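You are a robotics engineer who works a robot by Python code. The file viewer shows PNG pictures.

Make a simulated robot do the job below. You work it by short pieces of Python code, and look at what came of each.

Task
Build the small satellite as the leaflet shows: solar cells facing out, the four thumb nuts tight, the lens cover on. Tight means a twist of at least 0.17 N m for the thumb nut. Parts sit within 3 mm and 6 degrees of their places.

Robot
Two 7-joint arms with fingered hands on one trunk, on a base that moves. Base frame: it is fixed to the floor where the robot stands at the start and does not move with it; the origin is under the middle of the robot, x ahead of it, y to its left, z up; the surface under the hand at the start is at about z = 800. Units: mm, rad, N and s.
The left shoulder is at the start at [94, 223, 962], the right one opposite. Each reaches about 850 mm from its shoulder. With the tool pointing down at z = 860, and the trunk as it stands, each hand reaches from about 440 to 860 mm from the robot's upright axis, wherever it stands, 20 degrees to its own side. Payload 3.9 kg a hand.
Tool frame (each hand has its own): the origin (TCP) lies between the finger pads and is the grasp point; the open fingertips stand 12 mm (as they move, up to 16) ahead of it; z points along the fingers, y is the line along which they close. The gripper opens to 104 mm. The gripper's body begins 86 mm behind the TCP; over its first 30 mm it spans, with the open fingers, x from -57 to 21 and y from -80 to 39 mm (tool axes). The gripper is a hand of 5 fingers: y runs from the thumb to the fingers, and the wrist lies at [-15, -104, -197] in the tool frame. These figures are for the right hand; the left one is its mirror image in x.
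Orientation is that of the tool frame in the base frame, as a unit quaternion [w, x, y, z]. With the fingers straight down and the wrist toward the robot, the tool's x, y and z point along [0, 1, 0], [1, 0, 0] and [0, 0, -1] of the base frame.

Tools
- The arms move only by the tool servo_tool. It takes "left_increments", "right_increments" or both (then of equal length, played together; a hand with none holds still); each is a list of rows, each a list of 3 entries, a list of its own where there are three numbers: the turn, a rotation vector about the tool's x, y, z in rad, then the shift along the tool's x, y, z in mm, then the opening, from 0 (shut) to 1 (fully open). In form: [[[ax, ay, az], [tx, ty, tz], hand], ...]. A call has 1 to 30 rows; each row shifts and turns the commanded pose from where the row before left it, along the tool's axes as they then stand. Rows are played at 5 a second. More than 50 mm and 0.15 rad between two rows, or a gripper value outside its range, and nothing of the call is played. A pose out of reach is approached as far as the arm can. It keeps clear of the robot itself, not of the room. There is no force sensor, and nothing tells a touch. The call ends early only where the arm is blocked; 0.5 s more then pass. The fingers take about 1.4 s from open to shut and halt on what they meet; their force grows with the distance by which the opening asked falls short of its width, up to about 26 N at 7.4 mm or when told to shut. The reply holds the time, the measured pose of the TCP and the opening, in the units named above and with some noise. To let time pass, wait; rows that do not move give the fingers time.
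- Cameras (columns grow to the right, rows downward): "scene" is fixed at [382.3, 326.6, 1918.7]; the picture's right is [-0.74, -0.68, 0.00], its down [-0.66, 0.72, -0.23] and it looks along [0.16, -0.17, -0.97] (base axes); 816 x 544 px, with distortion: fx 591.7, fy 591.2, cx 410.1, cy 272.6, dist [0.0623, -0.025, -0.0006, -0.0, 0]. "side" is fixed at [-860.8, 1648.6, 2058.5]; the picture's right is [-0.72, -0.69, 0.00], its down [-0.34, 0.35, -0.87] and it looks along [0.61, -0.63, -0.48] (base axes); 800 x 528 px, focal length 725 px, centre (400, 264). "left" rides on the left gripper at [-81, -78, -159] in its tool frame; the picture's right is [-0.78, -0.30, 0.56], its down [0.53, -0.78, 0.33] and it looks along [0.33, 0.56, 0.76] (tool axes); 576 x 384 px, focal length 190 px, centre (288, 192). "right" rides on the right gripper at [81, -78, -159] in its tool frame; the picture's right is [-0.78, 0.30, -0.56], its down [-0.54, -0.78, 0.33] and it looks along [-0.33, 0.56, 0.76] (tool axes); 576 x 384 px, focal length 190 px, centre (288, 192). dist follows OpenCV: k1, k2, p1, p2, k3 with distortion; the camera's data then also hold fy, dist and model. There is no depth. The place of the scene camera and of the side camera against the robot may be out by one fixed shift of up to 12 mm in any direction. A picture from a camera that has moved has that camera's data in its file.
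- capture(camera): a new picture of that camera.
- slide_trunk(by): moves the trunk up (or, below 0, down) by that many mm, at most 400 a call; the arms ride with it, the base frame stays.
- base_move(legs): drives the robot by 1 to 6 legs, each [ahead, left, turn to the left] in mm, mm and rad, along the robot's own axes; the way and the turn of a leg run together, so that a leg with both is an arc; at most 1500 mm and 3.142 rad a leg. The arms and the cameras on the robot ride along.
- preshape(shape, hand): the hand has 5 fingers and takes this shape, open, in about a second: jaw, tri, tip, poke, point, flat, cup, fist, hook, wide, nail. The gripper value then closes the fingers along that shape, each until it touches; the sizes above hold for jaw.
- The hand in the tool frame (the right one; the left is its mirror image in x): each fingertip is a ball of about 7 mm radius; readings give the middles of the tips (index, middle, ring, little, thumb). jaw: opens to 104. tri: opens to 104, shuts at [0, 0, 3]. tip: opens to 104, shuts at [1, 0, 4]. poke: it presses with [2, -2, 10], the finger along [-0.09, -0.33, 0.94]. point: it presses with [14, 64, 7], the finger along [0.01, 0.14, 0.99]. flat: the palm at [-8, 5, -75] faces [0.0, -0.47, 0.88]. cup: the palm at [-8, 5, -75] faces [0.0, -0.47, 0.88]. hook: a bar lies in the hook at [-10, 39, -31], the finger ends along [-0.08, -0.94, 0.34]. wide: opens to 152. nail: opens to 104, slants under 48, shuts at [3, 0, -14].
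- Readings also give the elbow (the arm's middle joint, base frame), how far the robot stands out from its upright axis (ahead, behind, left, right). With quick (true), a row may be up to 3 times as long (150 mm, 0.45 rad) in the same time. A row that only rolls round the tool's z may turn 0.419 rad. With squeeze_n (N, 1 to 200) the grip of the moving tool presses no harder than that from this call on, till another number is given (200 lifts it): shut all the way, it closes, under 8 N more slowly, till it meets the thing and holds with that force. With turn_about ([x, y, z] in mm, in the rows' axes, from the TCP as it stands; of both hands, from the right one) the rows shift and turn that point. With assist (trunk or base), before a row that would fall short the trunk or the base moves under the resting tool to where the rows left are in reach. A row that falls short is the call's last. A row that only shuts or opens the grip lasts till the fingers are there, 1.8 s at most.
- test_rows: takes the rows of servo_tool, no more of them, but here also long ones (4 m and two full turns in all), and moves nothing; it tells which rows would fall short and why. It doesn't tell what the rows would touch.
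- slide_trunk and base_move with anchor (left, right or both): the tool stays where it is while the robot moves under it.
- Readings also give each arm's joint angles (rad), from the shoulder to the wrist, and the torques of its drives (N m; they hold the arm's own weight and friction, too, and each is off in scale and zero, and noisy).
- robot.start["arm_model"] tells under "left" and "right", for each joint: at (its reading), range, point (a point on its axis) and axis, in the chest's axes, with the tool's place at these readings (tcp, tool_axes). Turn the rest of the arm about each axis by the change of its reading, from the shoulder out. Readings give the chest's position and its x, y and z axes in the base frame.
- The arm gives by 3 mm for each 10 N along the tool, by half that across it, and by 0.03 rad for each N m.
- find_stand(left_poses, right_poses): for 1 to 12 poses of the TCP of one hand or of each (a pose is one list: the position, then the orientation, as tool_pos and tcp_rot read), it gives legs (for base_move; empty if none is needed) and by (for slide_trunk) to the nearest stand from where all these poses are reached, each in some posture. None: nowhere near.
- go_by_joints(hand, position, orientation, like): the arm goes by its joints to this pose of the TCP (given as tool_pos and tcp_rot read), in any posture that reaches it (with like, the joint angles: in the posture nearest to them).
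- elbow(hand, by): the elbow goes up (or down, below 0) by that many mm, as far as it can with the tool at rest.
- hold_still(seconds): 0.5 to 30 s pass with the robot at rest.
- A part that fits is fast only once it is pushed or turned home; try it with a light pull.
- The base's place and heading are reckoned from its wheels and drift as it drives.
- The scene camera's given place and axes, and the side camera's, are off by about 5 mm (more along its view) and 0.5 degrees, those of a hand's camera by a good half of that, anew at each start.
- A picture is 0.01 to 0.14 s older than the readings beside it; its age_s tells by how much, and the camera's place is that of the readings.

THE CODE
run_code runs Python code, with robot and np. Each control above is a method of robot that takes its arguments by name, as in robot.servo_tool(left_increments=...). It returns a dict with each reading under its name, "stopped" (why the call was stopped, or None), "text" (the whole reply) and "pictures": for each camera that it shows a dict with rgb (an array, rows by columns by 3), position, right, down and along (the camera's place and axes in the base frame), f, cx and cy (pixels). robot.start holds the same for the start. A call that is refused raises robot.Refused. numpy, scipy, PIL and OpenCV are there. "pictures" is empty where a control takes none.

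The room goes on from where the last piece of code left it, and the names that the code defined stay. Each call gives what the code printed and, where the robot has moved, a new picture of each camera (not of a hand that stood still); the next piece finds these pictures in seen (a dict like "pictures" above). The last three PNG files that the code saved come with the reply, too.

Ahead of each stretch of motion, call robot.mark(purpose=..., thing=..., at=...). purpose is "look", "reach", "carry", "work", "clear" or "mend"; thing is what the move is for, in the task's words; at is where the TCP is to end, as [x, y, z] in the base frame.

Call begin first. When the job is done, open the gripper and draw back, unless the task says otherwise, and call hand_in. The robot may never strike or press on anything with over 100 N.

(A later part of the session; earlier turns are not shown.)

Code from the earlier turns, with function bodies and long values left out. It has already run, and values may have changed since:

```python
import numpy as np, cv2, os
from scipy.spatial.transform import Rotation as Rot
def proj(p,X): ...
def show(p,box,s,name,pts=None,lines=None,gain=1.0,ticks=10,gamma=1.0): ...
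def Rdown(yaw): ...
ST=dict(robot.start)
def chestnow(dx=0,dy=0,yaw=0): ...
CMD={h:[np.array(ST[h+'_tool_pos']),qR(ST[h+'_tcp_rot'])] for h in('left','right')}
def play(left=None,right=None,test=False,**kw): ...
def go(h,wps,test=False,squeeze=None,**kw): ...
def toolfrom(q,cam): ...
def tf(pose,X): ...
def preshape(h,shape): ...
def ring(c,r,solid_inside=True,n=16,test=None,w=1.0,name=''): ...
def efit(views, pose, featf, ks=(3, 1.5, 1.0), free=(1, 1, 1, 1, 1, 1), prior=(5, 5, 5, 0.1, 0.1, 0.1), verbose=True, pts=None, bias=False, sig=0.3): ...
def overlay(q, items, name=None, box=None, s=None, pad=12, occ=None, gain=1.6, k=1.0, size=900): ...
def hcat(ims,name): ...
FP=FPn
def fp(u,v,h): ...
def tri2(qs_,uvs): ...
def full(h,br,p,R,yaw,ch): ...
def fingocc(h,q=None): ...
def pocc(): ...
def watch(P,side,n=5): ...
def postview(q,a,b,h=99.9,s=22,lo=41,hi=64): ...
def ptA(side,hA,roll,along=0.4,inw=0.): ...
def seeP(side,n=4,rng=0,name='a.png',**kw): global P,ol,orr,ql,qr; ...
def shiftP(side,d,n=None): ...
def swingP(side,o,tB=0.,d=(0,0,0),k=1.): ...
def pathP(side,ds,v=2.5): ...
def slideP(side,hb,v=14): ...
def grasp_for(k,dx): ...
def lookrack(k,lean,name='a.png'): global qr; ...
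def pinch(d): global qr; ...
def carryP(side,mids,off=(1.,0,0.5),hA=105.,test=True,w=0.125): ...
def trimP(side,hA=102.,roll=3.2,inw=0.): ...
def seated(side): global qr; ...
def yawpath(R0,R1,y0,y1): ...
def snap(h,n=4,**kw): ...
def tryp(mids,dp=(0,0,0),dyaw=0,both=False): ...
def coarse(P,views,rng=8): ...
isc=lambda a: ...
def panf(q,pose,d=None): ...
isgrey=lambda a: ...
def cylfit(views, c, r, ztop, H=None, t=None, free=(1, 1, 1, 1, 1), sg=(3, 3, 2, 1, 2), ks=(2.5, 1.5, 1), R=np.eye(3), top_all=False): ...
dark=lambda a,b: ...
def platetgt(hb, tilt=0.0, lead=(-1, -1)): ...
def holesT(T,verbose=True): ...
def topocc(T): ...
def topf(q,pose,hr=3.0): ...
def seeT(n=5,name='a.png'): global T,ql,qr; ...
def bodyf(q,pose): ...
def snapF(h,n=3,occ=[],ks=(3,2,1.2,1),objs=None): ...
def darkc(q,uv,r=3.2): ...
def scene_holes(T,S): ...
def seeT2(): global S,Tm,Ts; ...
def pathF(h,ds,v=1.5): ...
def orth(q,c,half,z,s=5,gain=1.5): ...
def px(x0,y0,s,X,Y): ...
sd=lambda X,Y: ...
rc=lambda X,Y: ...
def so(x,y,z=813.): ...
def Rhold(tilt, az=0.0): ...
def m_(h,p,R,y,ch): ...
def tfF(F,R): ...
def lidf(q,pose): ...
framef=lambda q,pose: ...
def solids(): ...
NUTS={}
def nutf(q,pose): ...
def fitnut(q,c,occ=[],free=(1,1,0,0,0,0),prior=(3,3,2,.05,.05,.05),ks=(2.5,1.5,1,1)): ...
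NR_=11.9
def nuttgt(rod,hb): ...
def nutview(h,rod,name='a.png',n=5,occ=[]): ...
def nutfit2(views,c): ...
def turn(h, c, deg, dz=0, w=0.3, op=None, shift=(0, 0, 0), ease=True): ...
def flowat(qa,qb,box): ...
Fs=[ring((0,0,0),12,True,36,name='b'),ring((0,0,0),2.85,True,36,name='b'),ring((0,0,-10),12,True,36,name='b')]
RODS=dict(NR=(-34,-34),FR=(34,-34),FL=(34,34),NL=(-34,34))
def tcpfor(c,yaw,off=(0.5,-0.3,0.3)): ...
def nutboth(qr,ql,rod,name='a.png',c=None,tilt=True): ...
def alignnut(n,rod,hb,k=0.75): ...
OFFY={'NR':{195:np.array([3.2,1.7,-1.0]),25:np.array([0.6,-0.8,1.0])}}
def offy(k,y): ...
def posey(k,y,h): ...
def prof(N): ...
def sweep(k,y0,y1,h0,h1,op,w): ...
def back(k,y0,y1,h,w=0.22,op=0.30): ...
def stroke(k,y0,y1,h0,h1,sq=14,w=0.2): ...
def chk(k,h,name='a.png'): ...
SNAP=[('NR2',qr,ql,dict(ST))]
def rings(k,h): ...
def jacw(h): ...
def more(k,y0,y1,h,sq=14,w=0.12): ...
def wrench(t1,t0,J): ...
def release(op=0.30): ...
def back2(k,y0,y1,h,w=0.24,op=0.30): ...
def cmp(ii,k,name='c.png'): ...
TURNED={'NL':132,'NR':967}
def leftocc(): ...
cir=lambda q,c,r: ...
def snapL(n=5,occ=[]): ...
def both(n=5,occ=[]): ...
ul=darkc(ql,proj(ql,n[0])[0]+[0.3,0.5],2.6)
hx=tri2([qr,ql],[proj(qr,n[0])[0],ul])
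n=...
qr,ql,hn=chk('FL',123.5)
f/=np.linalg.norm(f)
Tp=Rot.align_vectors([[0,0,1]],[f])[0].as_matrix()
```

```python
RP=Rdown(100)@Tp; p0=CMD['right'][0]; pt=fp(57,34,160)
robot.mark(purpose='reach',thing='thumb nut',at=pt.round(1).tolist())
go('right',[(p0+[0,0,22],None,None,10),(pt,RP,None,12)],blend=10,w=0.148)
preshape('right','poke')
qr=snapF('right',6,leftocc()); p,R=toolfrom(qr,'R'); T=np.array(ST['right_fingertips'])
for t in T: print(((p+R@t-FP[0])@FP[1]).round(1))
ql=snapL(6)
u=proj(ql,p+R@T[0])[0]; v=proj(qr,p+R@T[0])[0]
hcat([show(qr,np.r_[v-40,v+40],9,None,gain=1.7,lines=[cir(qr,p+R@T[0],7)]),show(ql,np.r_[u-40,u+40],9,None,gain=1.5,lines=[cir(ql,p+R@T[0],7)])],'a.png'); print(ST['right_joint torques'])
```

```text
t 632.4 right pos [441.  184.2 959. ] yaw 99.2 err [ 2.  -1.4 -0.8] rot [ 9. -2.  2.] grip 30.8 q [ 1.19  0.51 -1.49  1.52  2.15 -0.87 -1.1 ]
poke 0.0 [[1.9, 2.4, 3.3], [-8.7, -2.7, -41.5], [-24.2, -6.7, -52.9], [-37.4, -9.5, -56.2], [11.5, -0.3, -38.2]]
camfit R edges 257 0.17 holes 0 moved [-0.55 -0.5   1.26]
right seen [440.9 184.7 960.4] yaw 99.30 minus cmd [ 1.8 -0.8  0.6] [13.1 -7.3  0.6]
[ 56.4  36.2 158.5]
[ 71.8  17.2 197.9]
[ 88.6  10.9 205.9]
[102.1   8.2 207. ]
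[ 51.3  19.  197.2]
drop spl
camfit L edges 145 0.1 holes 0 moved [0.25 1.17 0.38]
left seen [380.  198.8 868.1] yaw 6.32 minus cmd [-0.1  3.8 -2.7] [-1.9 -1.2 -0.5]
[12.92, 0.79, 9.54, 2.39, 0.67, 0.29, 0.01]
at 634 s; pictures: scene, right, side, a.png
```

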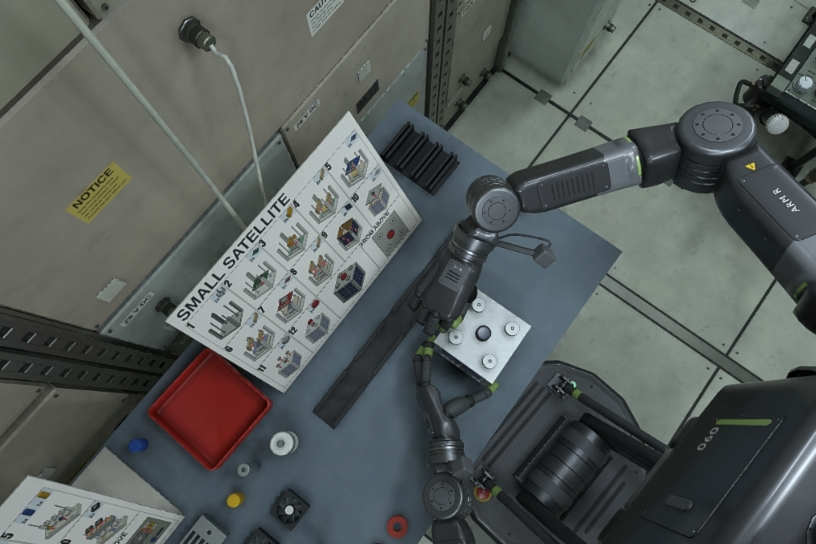

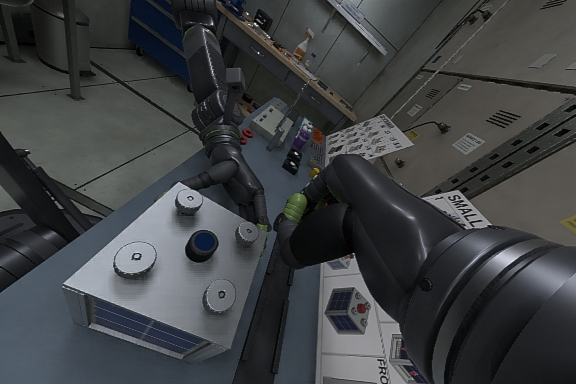

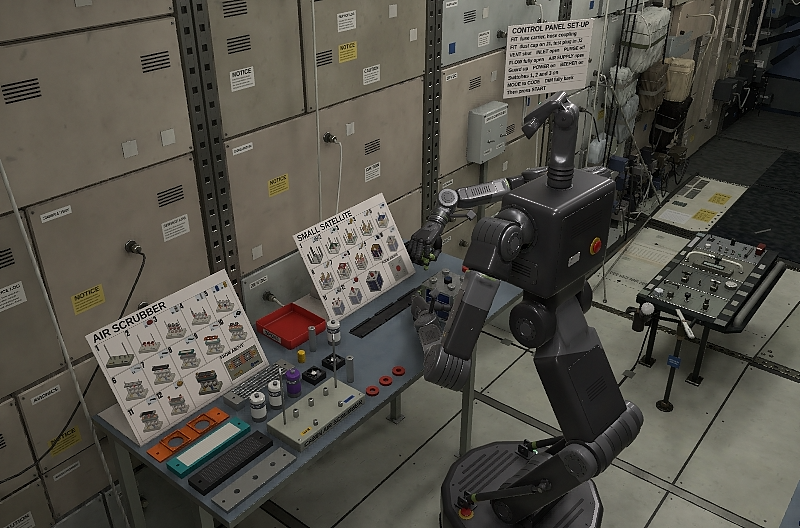

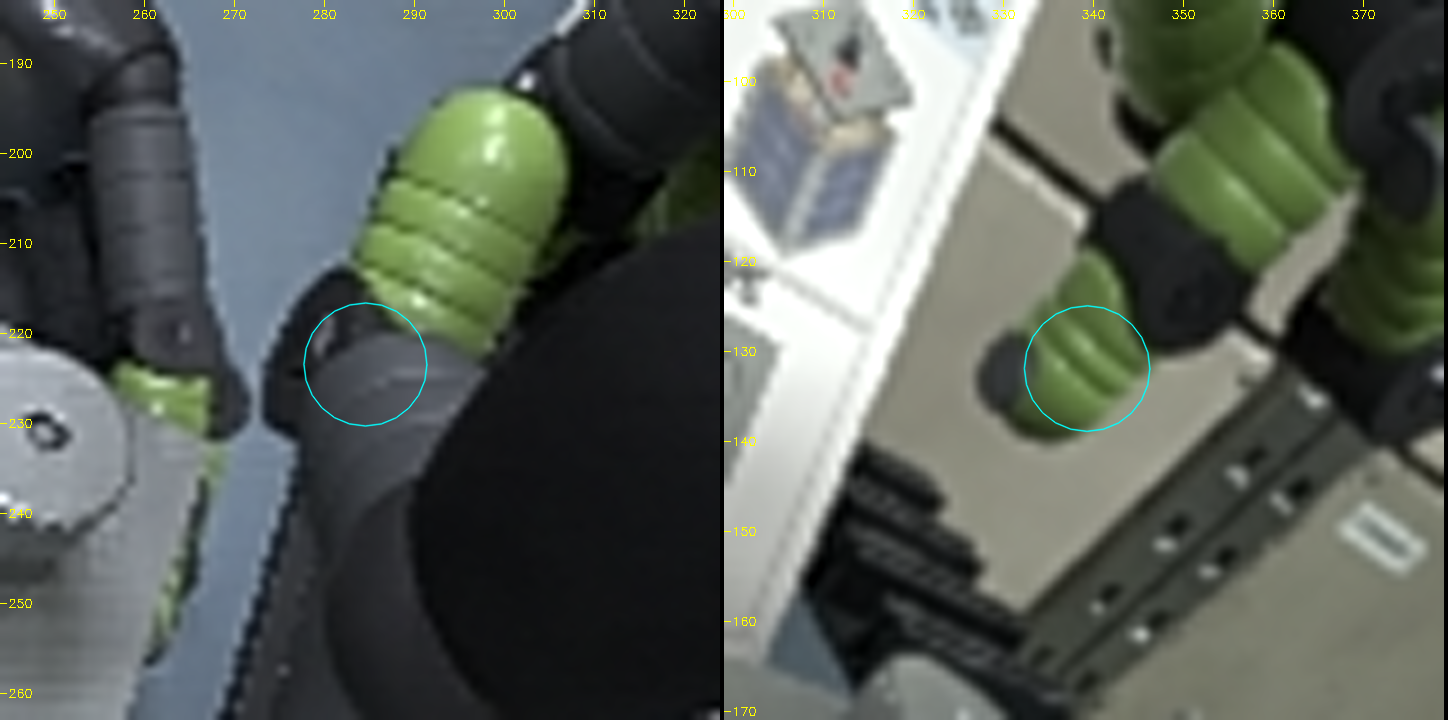

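```python
def fitall(q,occ=[]):
    out={}
    for k in RODS:
        try:
            m=efit([(q,occ)],(NUTS[k],np.eye(3)),lambda q,ps:[ring((0,0,0),NR_,True,36,name='rim')],ks=(2,1.5,1),free=(1,1,0,0,0,0),verbose=False); out[k]=m; print(k,((m[0]-fp(*RODS[k],0))@FP[1]).round(2))
        except Exception as e: print(k,e)
    return out
o=fitall(qr); SNAP.append(('pk0',qr,ql,dict(ST)))
overlay(qr,[(m,[ring((0,0,0),NR_,True,36,name='rim')]) for m in o.values()],'b.png',size=1000,k=0)
TIP=np.array([1.9,2.4,3.3]); OFP=np.array([1.8,-0.8,0.6])
def ppos(k,ang,r,h,c=(0,0)): 
    a=np.radians(ang); return fp(RODS[k][0]+c[0]+r*np.cos(a),RODS[k][1]+c[1]+r*np.sin(a),h)-RP@TIP-OFP
pt=ppos('FL',0,23.5,120,(-1.5,0))
go('right',[(pt+[0,0,12],None,0.,12),(pt,None,0.,6)],blend=5,op0=0.)
qr=snapF('right',6,leftocc()); p,R=toolfrom(qr,'R'); T=np.array(ST['right_fingertips']); print(((p+R@T[0]-FP[0])@FP[1]).round(1),T[0])
ql=snapL(6); u=proj(ql,p+R@T[0])[0]; v=proj(qr,p+R@T[0])[0]
nn=(NUTS['FL'],np.eye(3)); LL=lambda q:[cir(q,p+R@T[0],7)]+[proj(q,tf(nn,F['P'])) for F in Fs]
hcat([show(qr,np.r_[v-40,v+40],9,None,gain=1.7,lines=LL(qr)),show(ql,np.r_[u-30,u+30],12,None,gain=1.8,lines=LL(ql))],'a.png'); print(ST['right_joint torques']); SNAP.append(('pk1',qr,ql,dict(ST)))
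```

```text
NR [ -0.34  -0.98 122.25]
FR [ -1.31  -0.29 123.3 ]
FL [ -1.25   0.02 123.5 ]
NL [ -0.73  -0.46 123.7 ]
t 635.6 right pos [442.3 183.6 920.2] yaw 99.2 err [ 3.4  0.2 -1.2] rot [ 6. -2.  2.] grip 0.0 q [ 1.11  0.49 -1.48  1.45  2.13 -0.87 -1.18]
camfit R edges 228 0.13 holes 0 moved [-0.37 -0.18  0.53]
right seen [442.1 183.3 922.1] yaw 99.27 minus cmd [ 3.2 -0.1  0.8] [13.5 -9.2 -0.6]
[ 56.1  32.6 120. ] [3.4 0.6 3. ]
drop spl
camfit L edges 140 0.13 holes 0 moved [ 0.4   0.93 -0.05]
left seen [380.1 198.4 867.9] yaw 6.28 minus cmd [-0.   3.4 -2.9] [-3.  -1.7 -1.3]
[12.58, 0.22, 8.96, 2.7, 0.66, 0.31, 0.06]
at 636 s; pictures: scene, right, side, b.png, a.png
```

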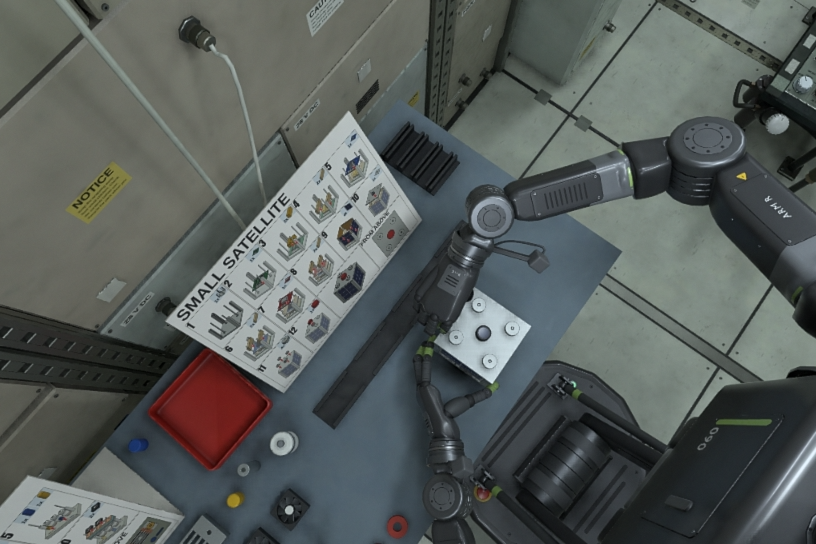

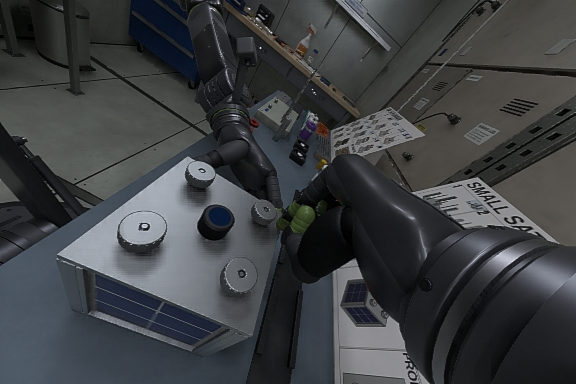

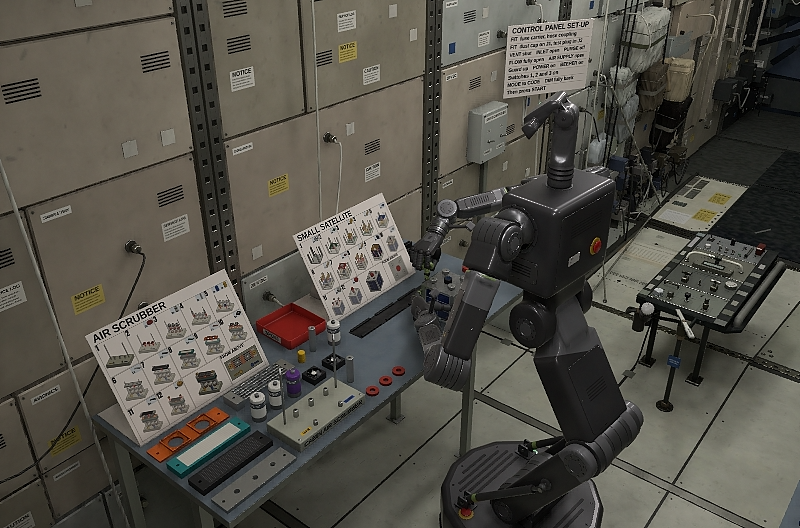

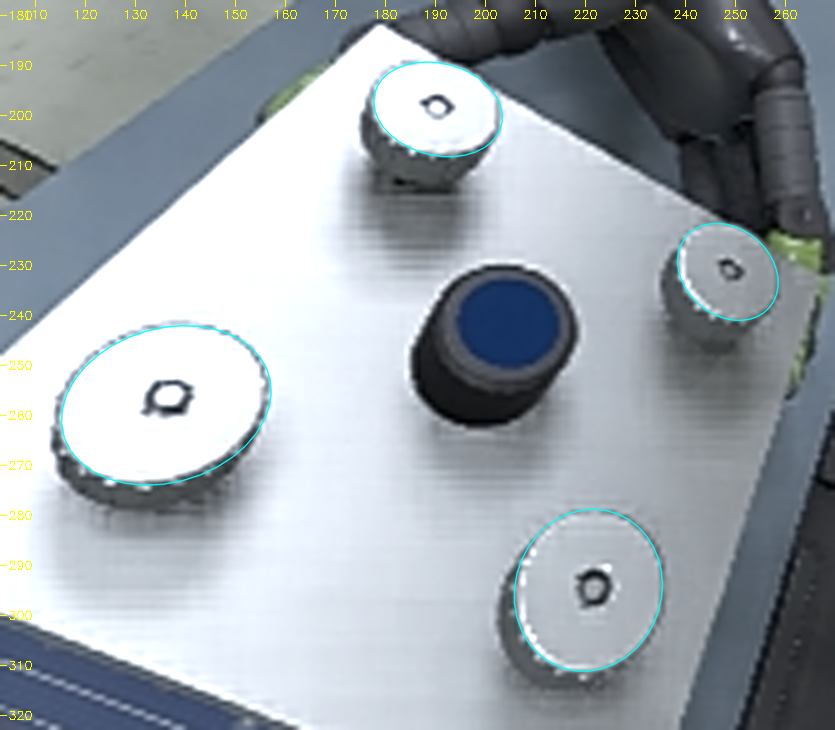

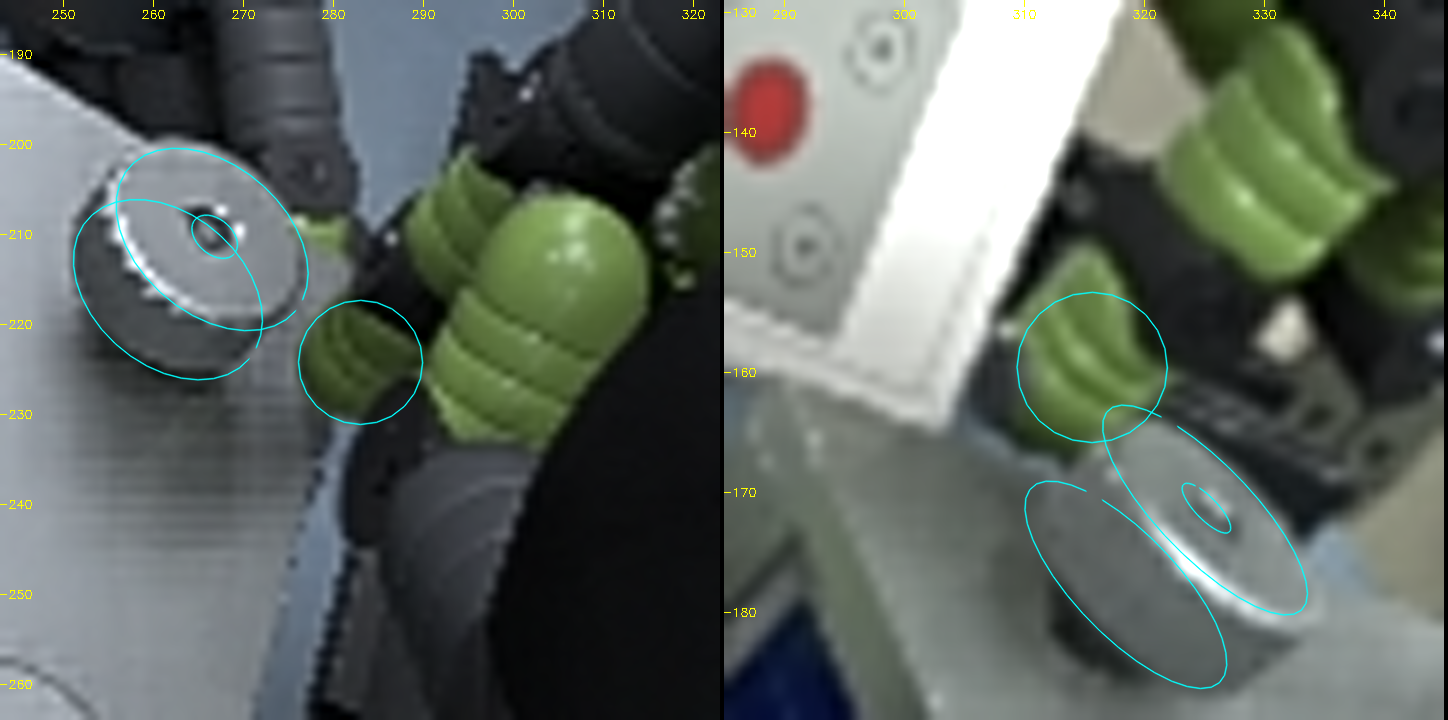

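```python
CEN={'FL':CMD['right'][0]-FP[1]@[23.5,-0.7,0.5]}
def orbit(c,a0,turns,r0=17.,r1=17.,r=17.,npo=15,z0=0,z1=0,ease=(True,True)):
    N=int(round(turns*npo)); g=np.linspace(0,N,N*50+1); vel=np.minimum(1,np.minimum(g/1. if ease[0] else 9,(N-g)/1. if ease[1] else 9))+1e-6+0*g
    s=np.r_[0,np.cumsum((vel[1:]+vel[:-1])/2)]; s=(s/s[-1])[50::50]*turns; P=[]
    sm=lambda x:(lambda t:t*t*(3-2*t))(np.clip(x,0,1))
    for t in s:
        a=np.radians(a0-360*t); rr=r+(r0-r)*(1-sm(t/0.22))+(r1-r)*sm(1-(turns-t)/0.22)
        P.append((c+FP[1]@[rr*np.cos(a),rr*np.sin(a),z0*(1-sm(t/0.22))+z1*sm(1-(turns-t)/0.22)],RP,0.))
    return P
robot.mark(purpose='work',thing='thumb nut',at=CEN['FL'].round(1).tolist())
t0=ST['right_joint torques']
play(right=orbit(CEN['FL'],0,2.0,r0=23.5,z0=0.5))
wrench(ST['right_joint torques'],t0,jacw('right'))
def pview(k,name='a.png'):
    qr=snapF('right',6,leftocc()); p,R=toolfrom(qr,'R'); T=np.array(ST['right_fingertips']); print('tip rel rod',((p+R@T[0]-fp(*RODS[k],0))@FP[1]).round(1),T[0])
    ql=snapL(6,fingocc('right',qr)[:2]); u=proj(ql,fp(*RODS[k],118))[0]; v=proj(qr,fp(*RODS[k],118))[0]
    nn=(fp(*RODS[k],119.9),np.eye(3)); LL=lambda q:[cir(q,p+R@T[0],7)]+[proj(q,tf(nn,F['P'])) for F in Fs]
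    hcat([np.vstack([show(q,np.r_[w-r_,w+r_].astype(int),s_,None,gain=1.7,lines=L) for L in (LL(q),None)]) for q,w,r_,s_ in((qr,v,30,10),(ql,u,25,12))],name); SNAP.append((k,qr,ql,dict(ST))); return qr,ql
qr,ql=pview('FL')
for nm,b in dict(nut=(317,168,336,187),lens=(335,195,365,220),NL=(345,220,368,248)).items(): print(nm,flowat(SNAP[-2][2],ql,b))
```

```text
t 642.1 right pos [434.6 182.1 918.7] yaw 99.0 err [ 2.2 -1.3 -2.2] rot [ 2. -2. -2.] grip 0.0 q [ 1.12  0.5  -1.49  1.48  2.12 -0.85 -1.16]
F [-0.6 -1.   0.5] M [-0.01  -0.005  0.049] cw twist -0.049 +- 0.099
camfit R edges 230 0.14 holes 0 moved [-1.65 -0.37  0.71]
right seen [435.4 183.1 920.7] yaw 98.80 minus cmd [ 3.  -0.3 -0.2] [ 8.  -9.  -8.4]
tip rel rod [ 16.5   2.4 119.1] [2.2 3.7 3.4]
drop spl
camfit L edges 137 0.11 holes 0 moved [0.89 1.5  0.26]
left seen [380.2 198.8 868. ] yaw 6.19 minus cmd [ 0.1  3.8 -2.8] [-2.7 -0.4 -2.9]
nut (array([-0.26,  0.37], dtype=float32), 0.907)
lens (array([0.18, 0.24], dtype=float32), 0.985)
NL (array([0.28, 0.37], dtype=float32), 0.957)
at 642 s; pictures: scene, right, side, a.png
```

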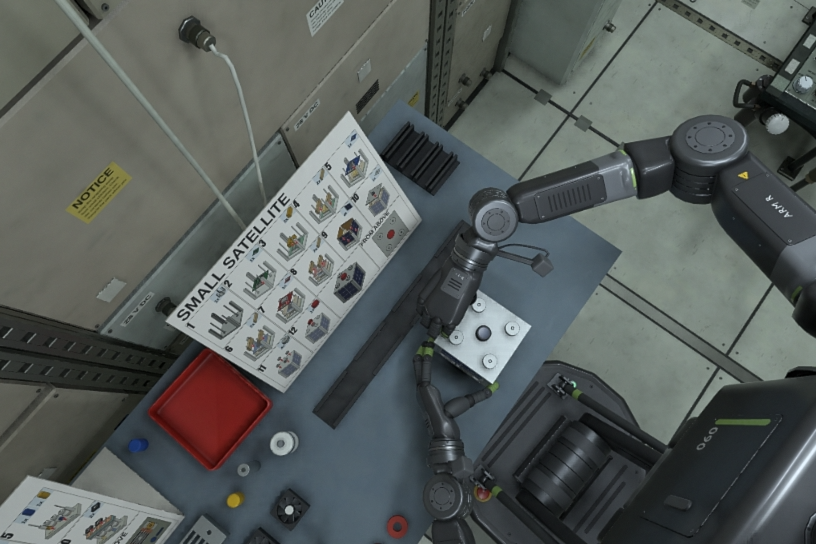

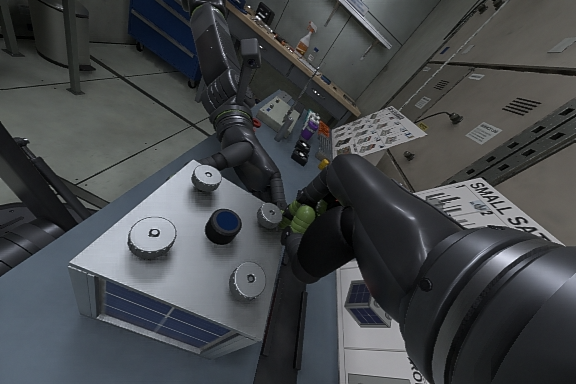

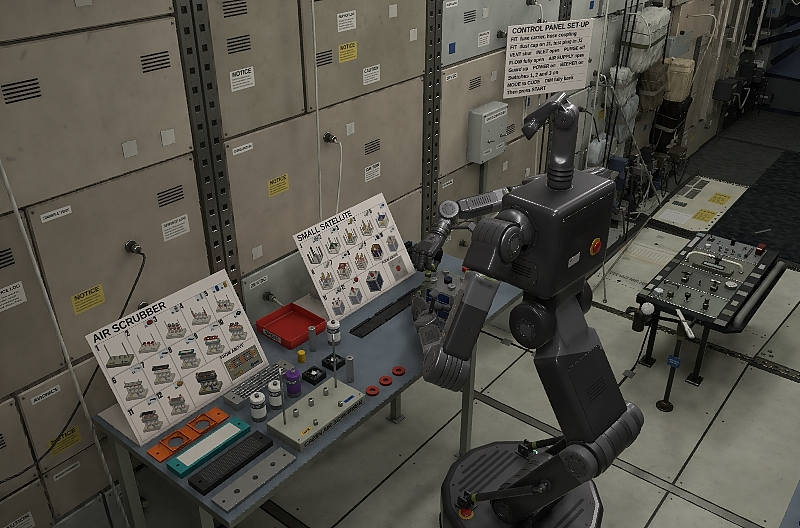

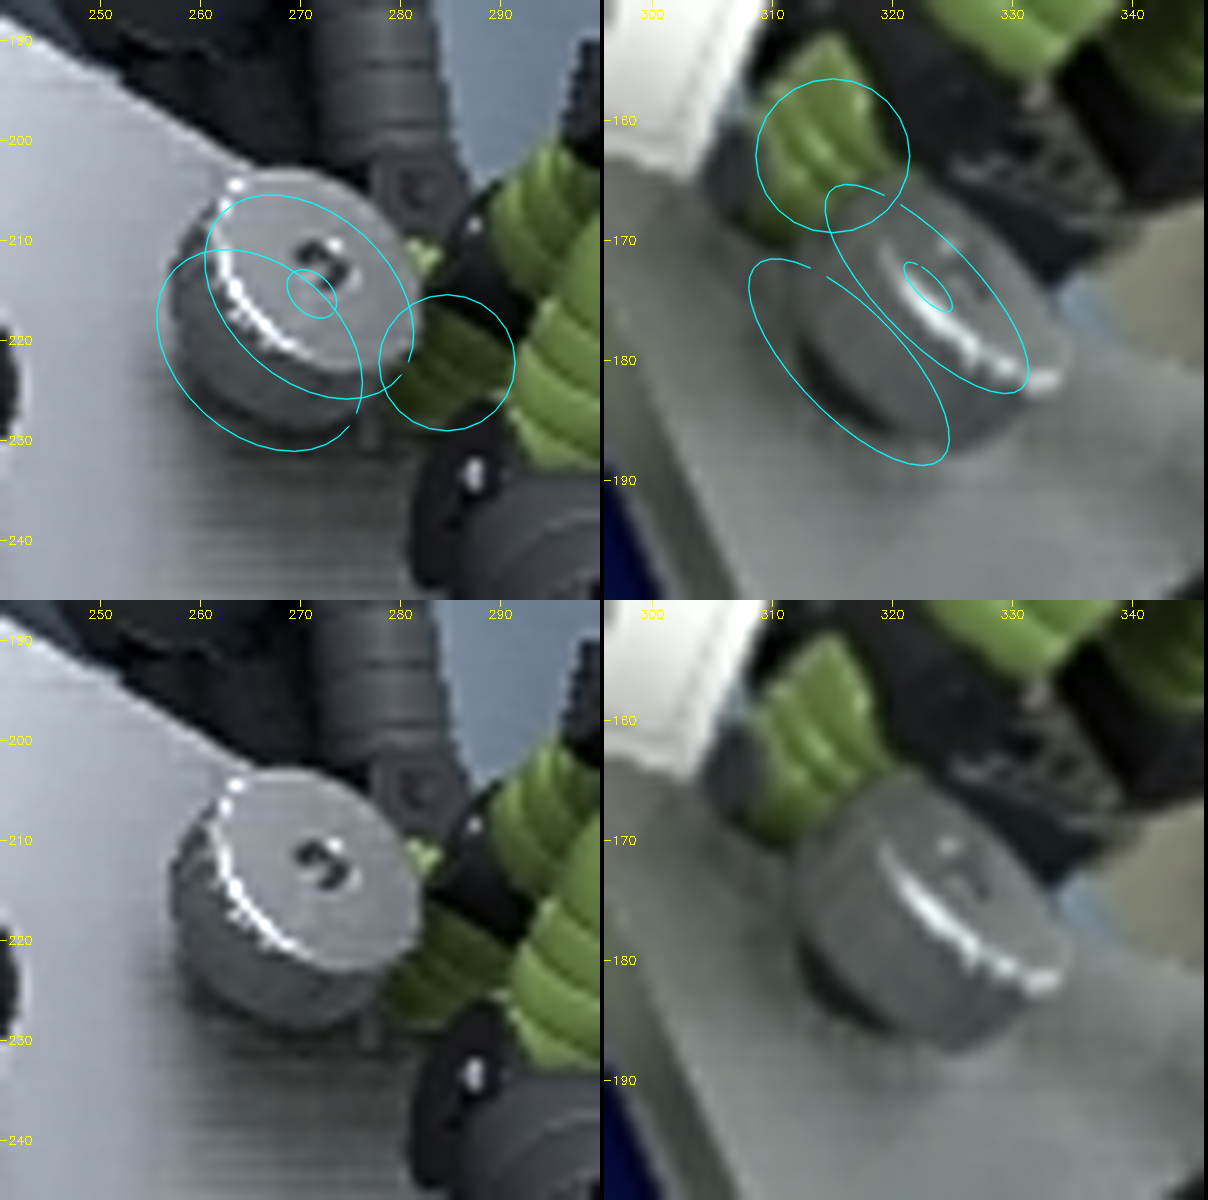

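```python
play(right=orbit(CEN['FL'],0,2.0,r0=17.,r=14.8,r1=14.8))
wrench(ST['right_joint torques'],t0,jacw('right'))
qr,ql=pview('FL')
for nm,b in dict(nut=(317,168,336,187),lens=(335,195,365,220),NL=(345,220,368,248)).items(): print(nm,flowat(SNAP[-2][2],ql,b))
```

```text
t 648.5 right pos [434.1 182.  919.8] yaw 98.8 err [ 3.9 -1.1 -1.1] rot [ 0. -5. -7.] grip 0.0 q [ 1.12  0.5  -1.51  1.49  2.13 -0.83 -1.16]
F [-2.6 -3.4  0.4] M [ 0.075 -0.038  0.076] cw twist -0.076 +- 0.099
camfit R edges 230 0.16 holes 0 moved [-0.83  0.27 -0.63]
right seen [434.4 185.1 920.8] yaw 98.66 minus cmd [ 4.2  1.9 -0.1] [  8.4 -10.9 -11.5]
tip rel rod [ 15.9   1.6 118.7] [2.2 0.9 2.9]
drop spl
camfit L edges 137 0.11 holes 0 moved [ 1.3   1.63 -0.13]
left seen [380.4 198.7 867.7] yaw 6.07 minus cmd [ 0.3  3.7 -3.1] [-3.1 -1.  -4.9]
nut (array([-0.82,  0.62], dtype=float32), 0.918)
lens (array([ 0.08, -0.03], dtype=float32), 0.993)
NL (array([ 0.09, -0.14], dtype=float32), 0.973)
at 649 s; pictures: scene, side, a.png
```

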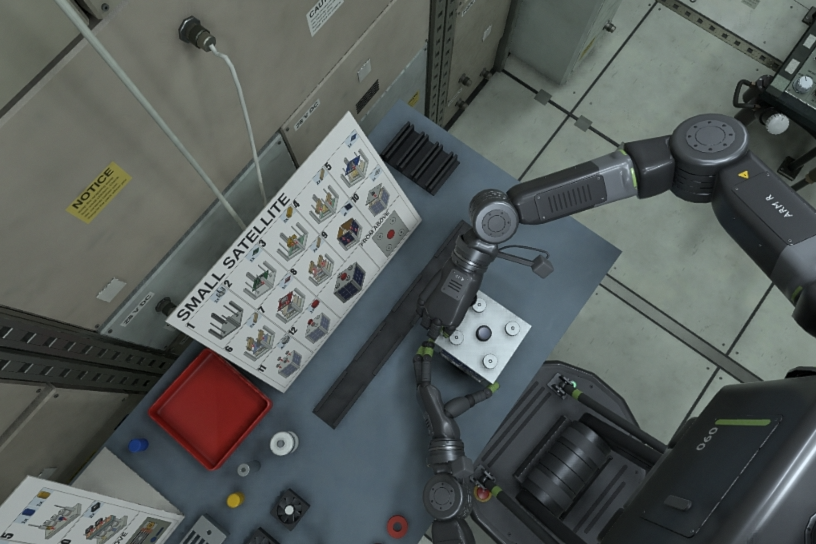

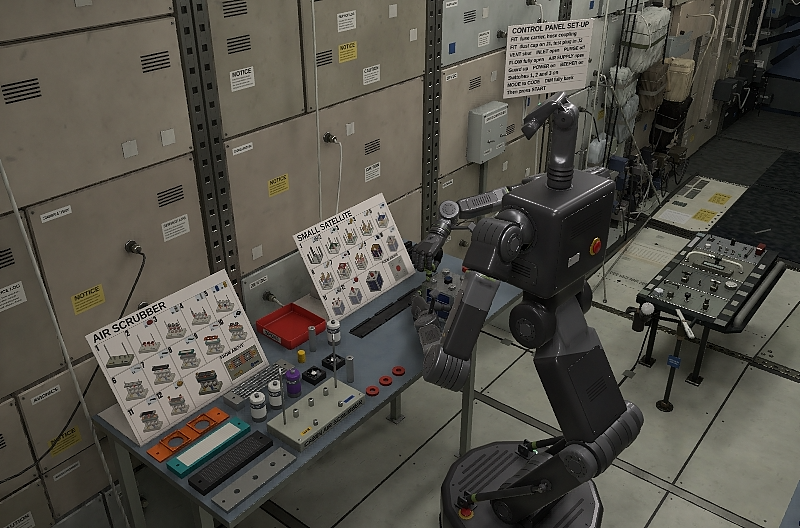

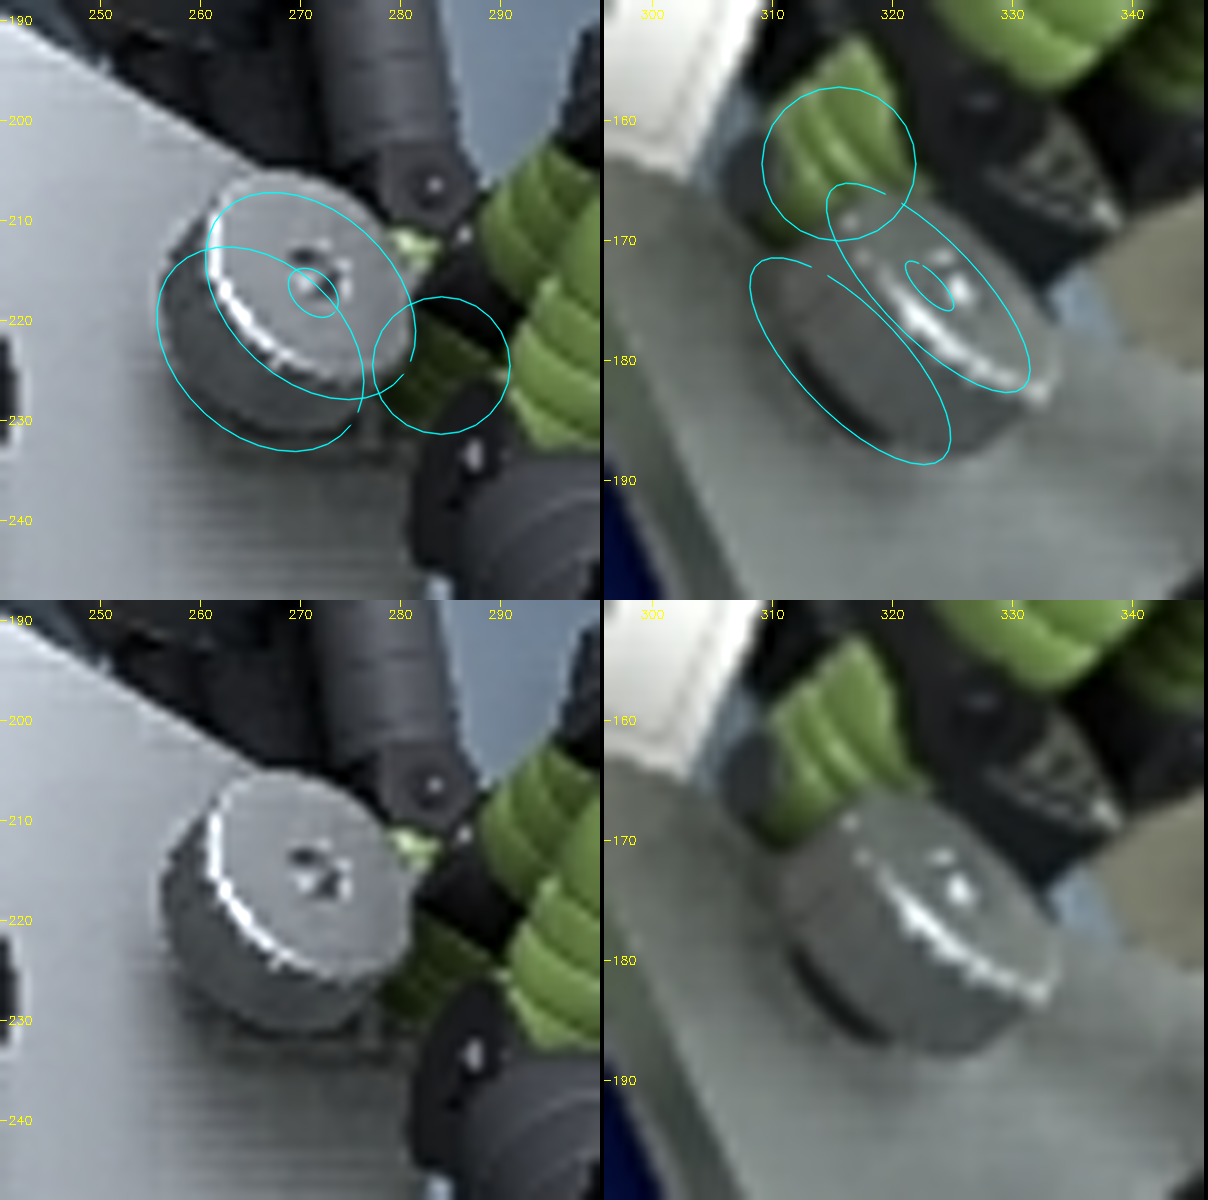

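```python
play(right=orbit(CEN['FL'],0,2.0,r0=14.8,r=13.3,r1=13.3))
wrench(ST['right_joint torques'],t0,jacw('right'))
qr,ql=pview('FL')
for nm,b in dict(nut=(315,168,335,188),lens=(335,195,365,220),NL=(345,220,368,248)).items(): print(nm,flowat(SNAP[-2][2],ql,b))
```

```text
t 655.0 right pos [431.1 183.  920.9] yaw 98.9 err [2.4 0.  0. ] rot [ 4. -3. -5.] grip 0.0 q [ 1.11  0.51 -1.49  1.5   2.11 -0.84 -1.15]
F [-1.9 -4.8 -0.3] M [ 0.095 -0.036  0.005] cw twist -0.005 +- 0.099
camfit R edges 240 0.14 holes 0 moved [-1.49  0.55 -0.01]
right seen [432.4 184.  920.8] yaw 98.28 minus cmd [ 3.7  1.1 -0. ] [  8.1  -8.1 -17.1]
tip rel rod [ 14.3   6.5 118.7] [1.3 6.2 4.8]
drop spl
camfit L edges 139 0.12 holes 0 moved [ 1.59  1.28 -0.14]
left seen [380.4 198.1 867.7] yaw 5.78 minus cmd [ 0.3  3.1 -3.1] [ -1.   -3.4 -10. ]
nut (array([-1.2 ,  0.17], dtype=float32), 0.913)
lens (array([-0.37, -0.64], dtype=float32), 0.975)
NL (array([-0.41, -0.9 ], dtype=float32), 0.97)
at 655 s; pictures: scene, side, a.png
```

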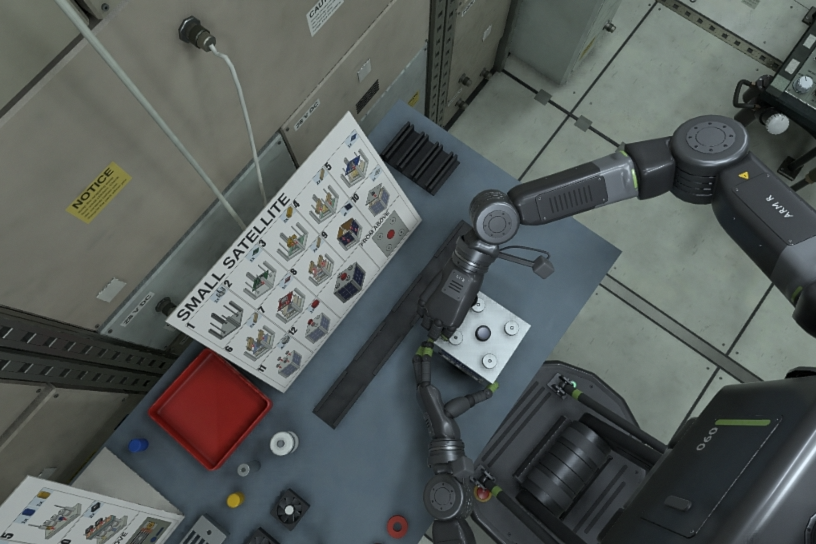

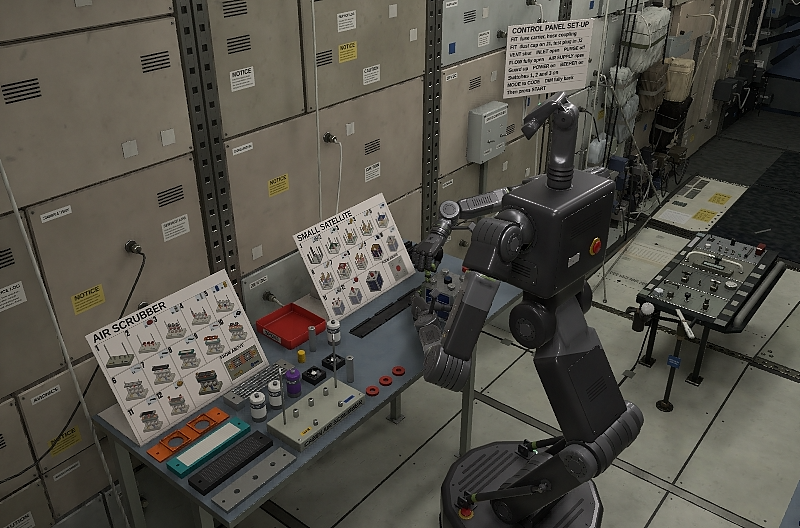

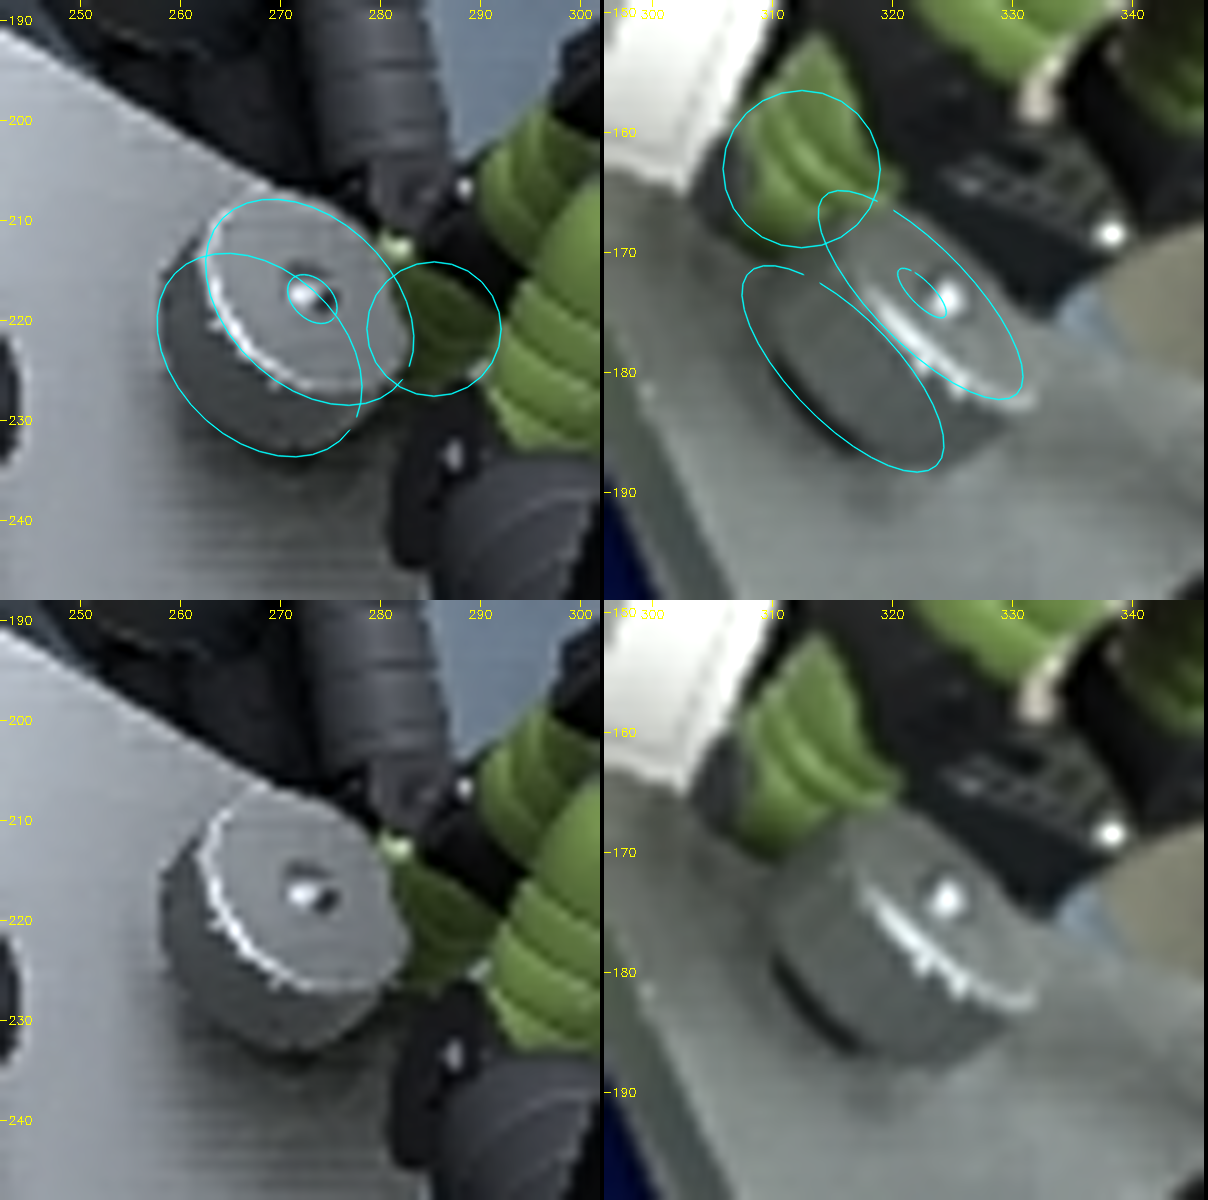

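```python
def link(P,to,v=8.):
    p0=P[-1][0] if P else CMD['right'][0]; N=max(2,int(np.ceil(np.linalg.norm(to-p0)/v))); s=np.r_[np.arange(1,N),N-0.35,N]/N
    return [(p0+(to-p0)*x,RP,0.) for x in s]
CEN['FR']=CEN['FL']+FP[1]@[0,-68,0]
P=orbit(CEN['FL'],0,1.0,r0=13.3,r=13.3,r1=15,ease=(True,False))
P+=link(P,CEN['FR']+FP[1]@[16,22,0])
play(right=P)
t0=ST['right_joint torques']
qr,ql=pview('FR'); o=fitall(qr,fingocc('right',qr)[:2])
u=proj(ql,fp(*RODS['FL'],115))[0]; v=proj(qr,fp(*RODS['FL'],115))[0]; nn=(fp(32.8,34,119.9),np.eye(3))
hcat([np.vstack([show(q,np.r_[w-20,w+20].astype(int),15,None,gain=1.7,lines=L) for L in ([proj(q,tf(nn,F['P'])) for F in Fs],None)]) for q,w in((qr,v),(ql,u))],'b.png')
```

```text
t 659.9 right pos [442.9 137.9 919.6] yaw 98.7 err [ 6.4  0.4 -1.3] rot [ 0. -9. -9.] grip 0.0 q [ 1.11  0.6  -1.46  1.5   2.16 -0.91 -1.23]
camfit R edges 46 0.3 holes 0 moved [-0.32  0.4  -0.1 ]
right seen [441.7 138.  919.9] yaw 98.87 minus cmd [ 5.2  0.4 -0.9] [ 2.  -9.1 -6.8]
tip rel rod [ 18.3  25.  117.7] [1.5 3.6 4. ]
drop spl
camfit L edges 39 0.37 holes 0 moved [-0.29 -0.2   0.7 ]
left seen [379.2 197.  868.7] yaw 6.36 minus cmd [-0.9  2.  -2.1] [-6.3  1.6  0.2]
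NR [  1.03  -0.11 122.25]
FR [  0.41   0.48 123.3 ]
FL [  1.2  -0.7 123.5]
NL [  1.49  -0.72 123.7 ]
at 662 s; pictures: scene, right, left, side, a.png, b.png
```

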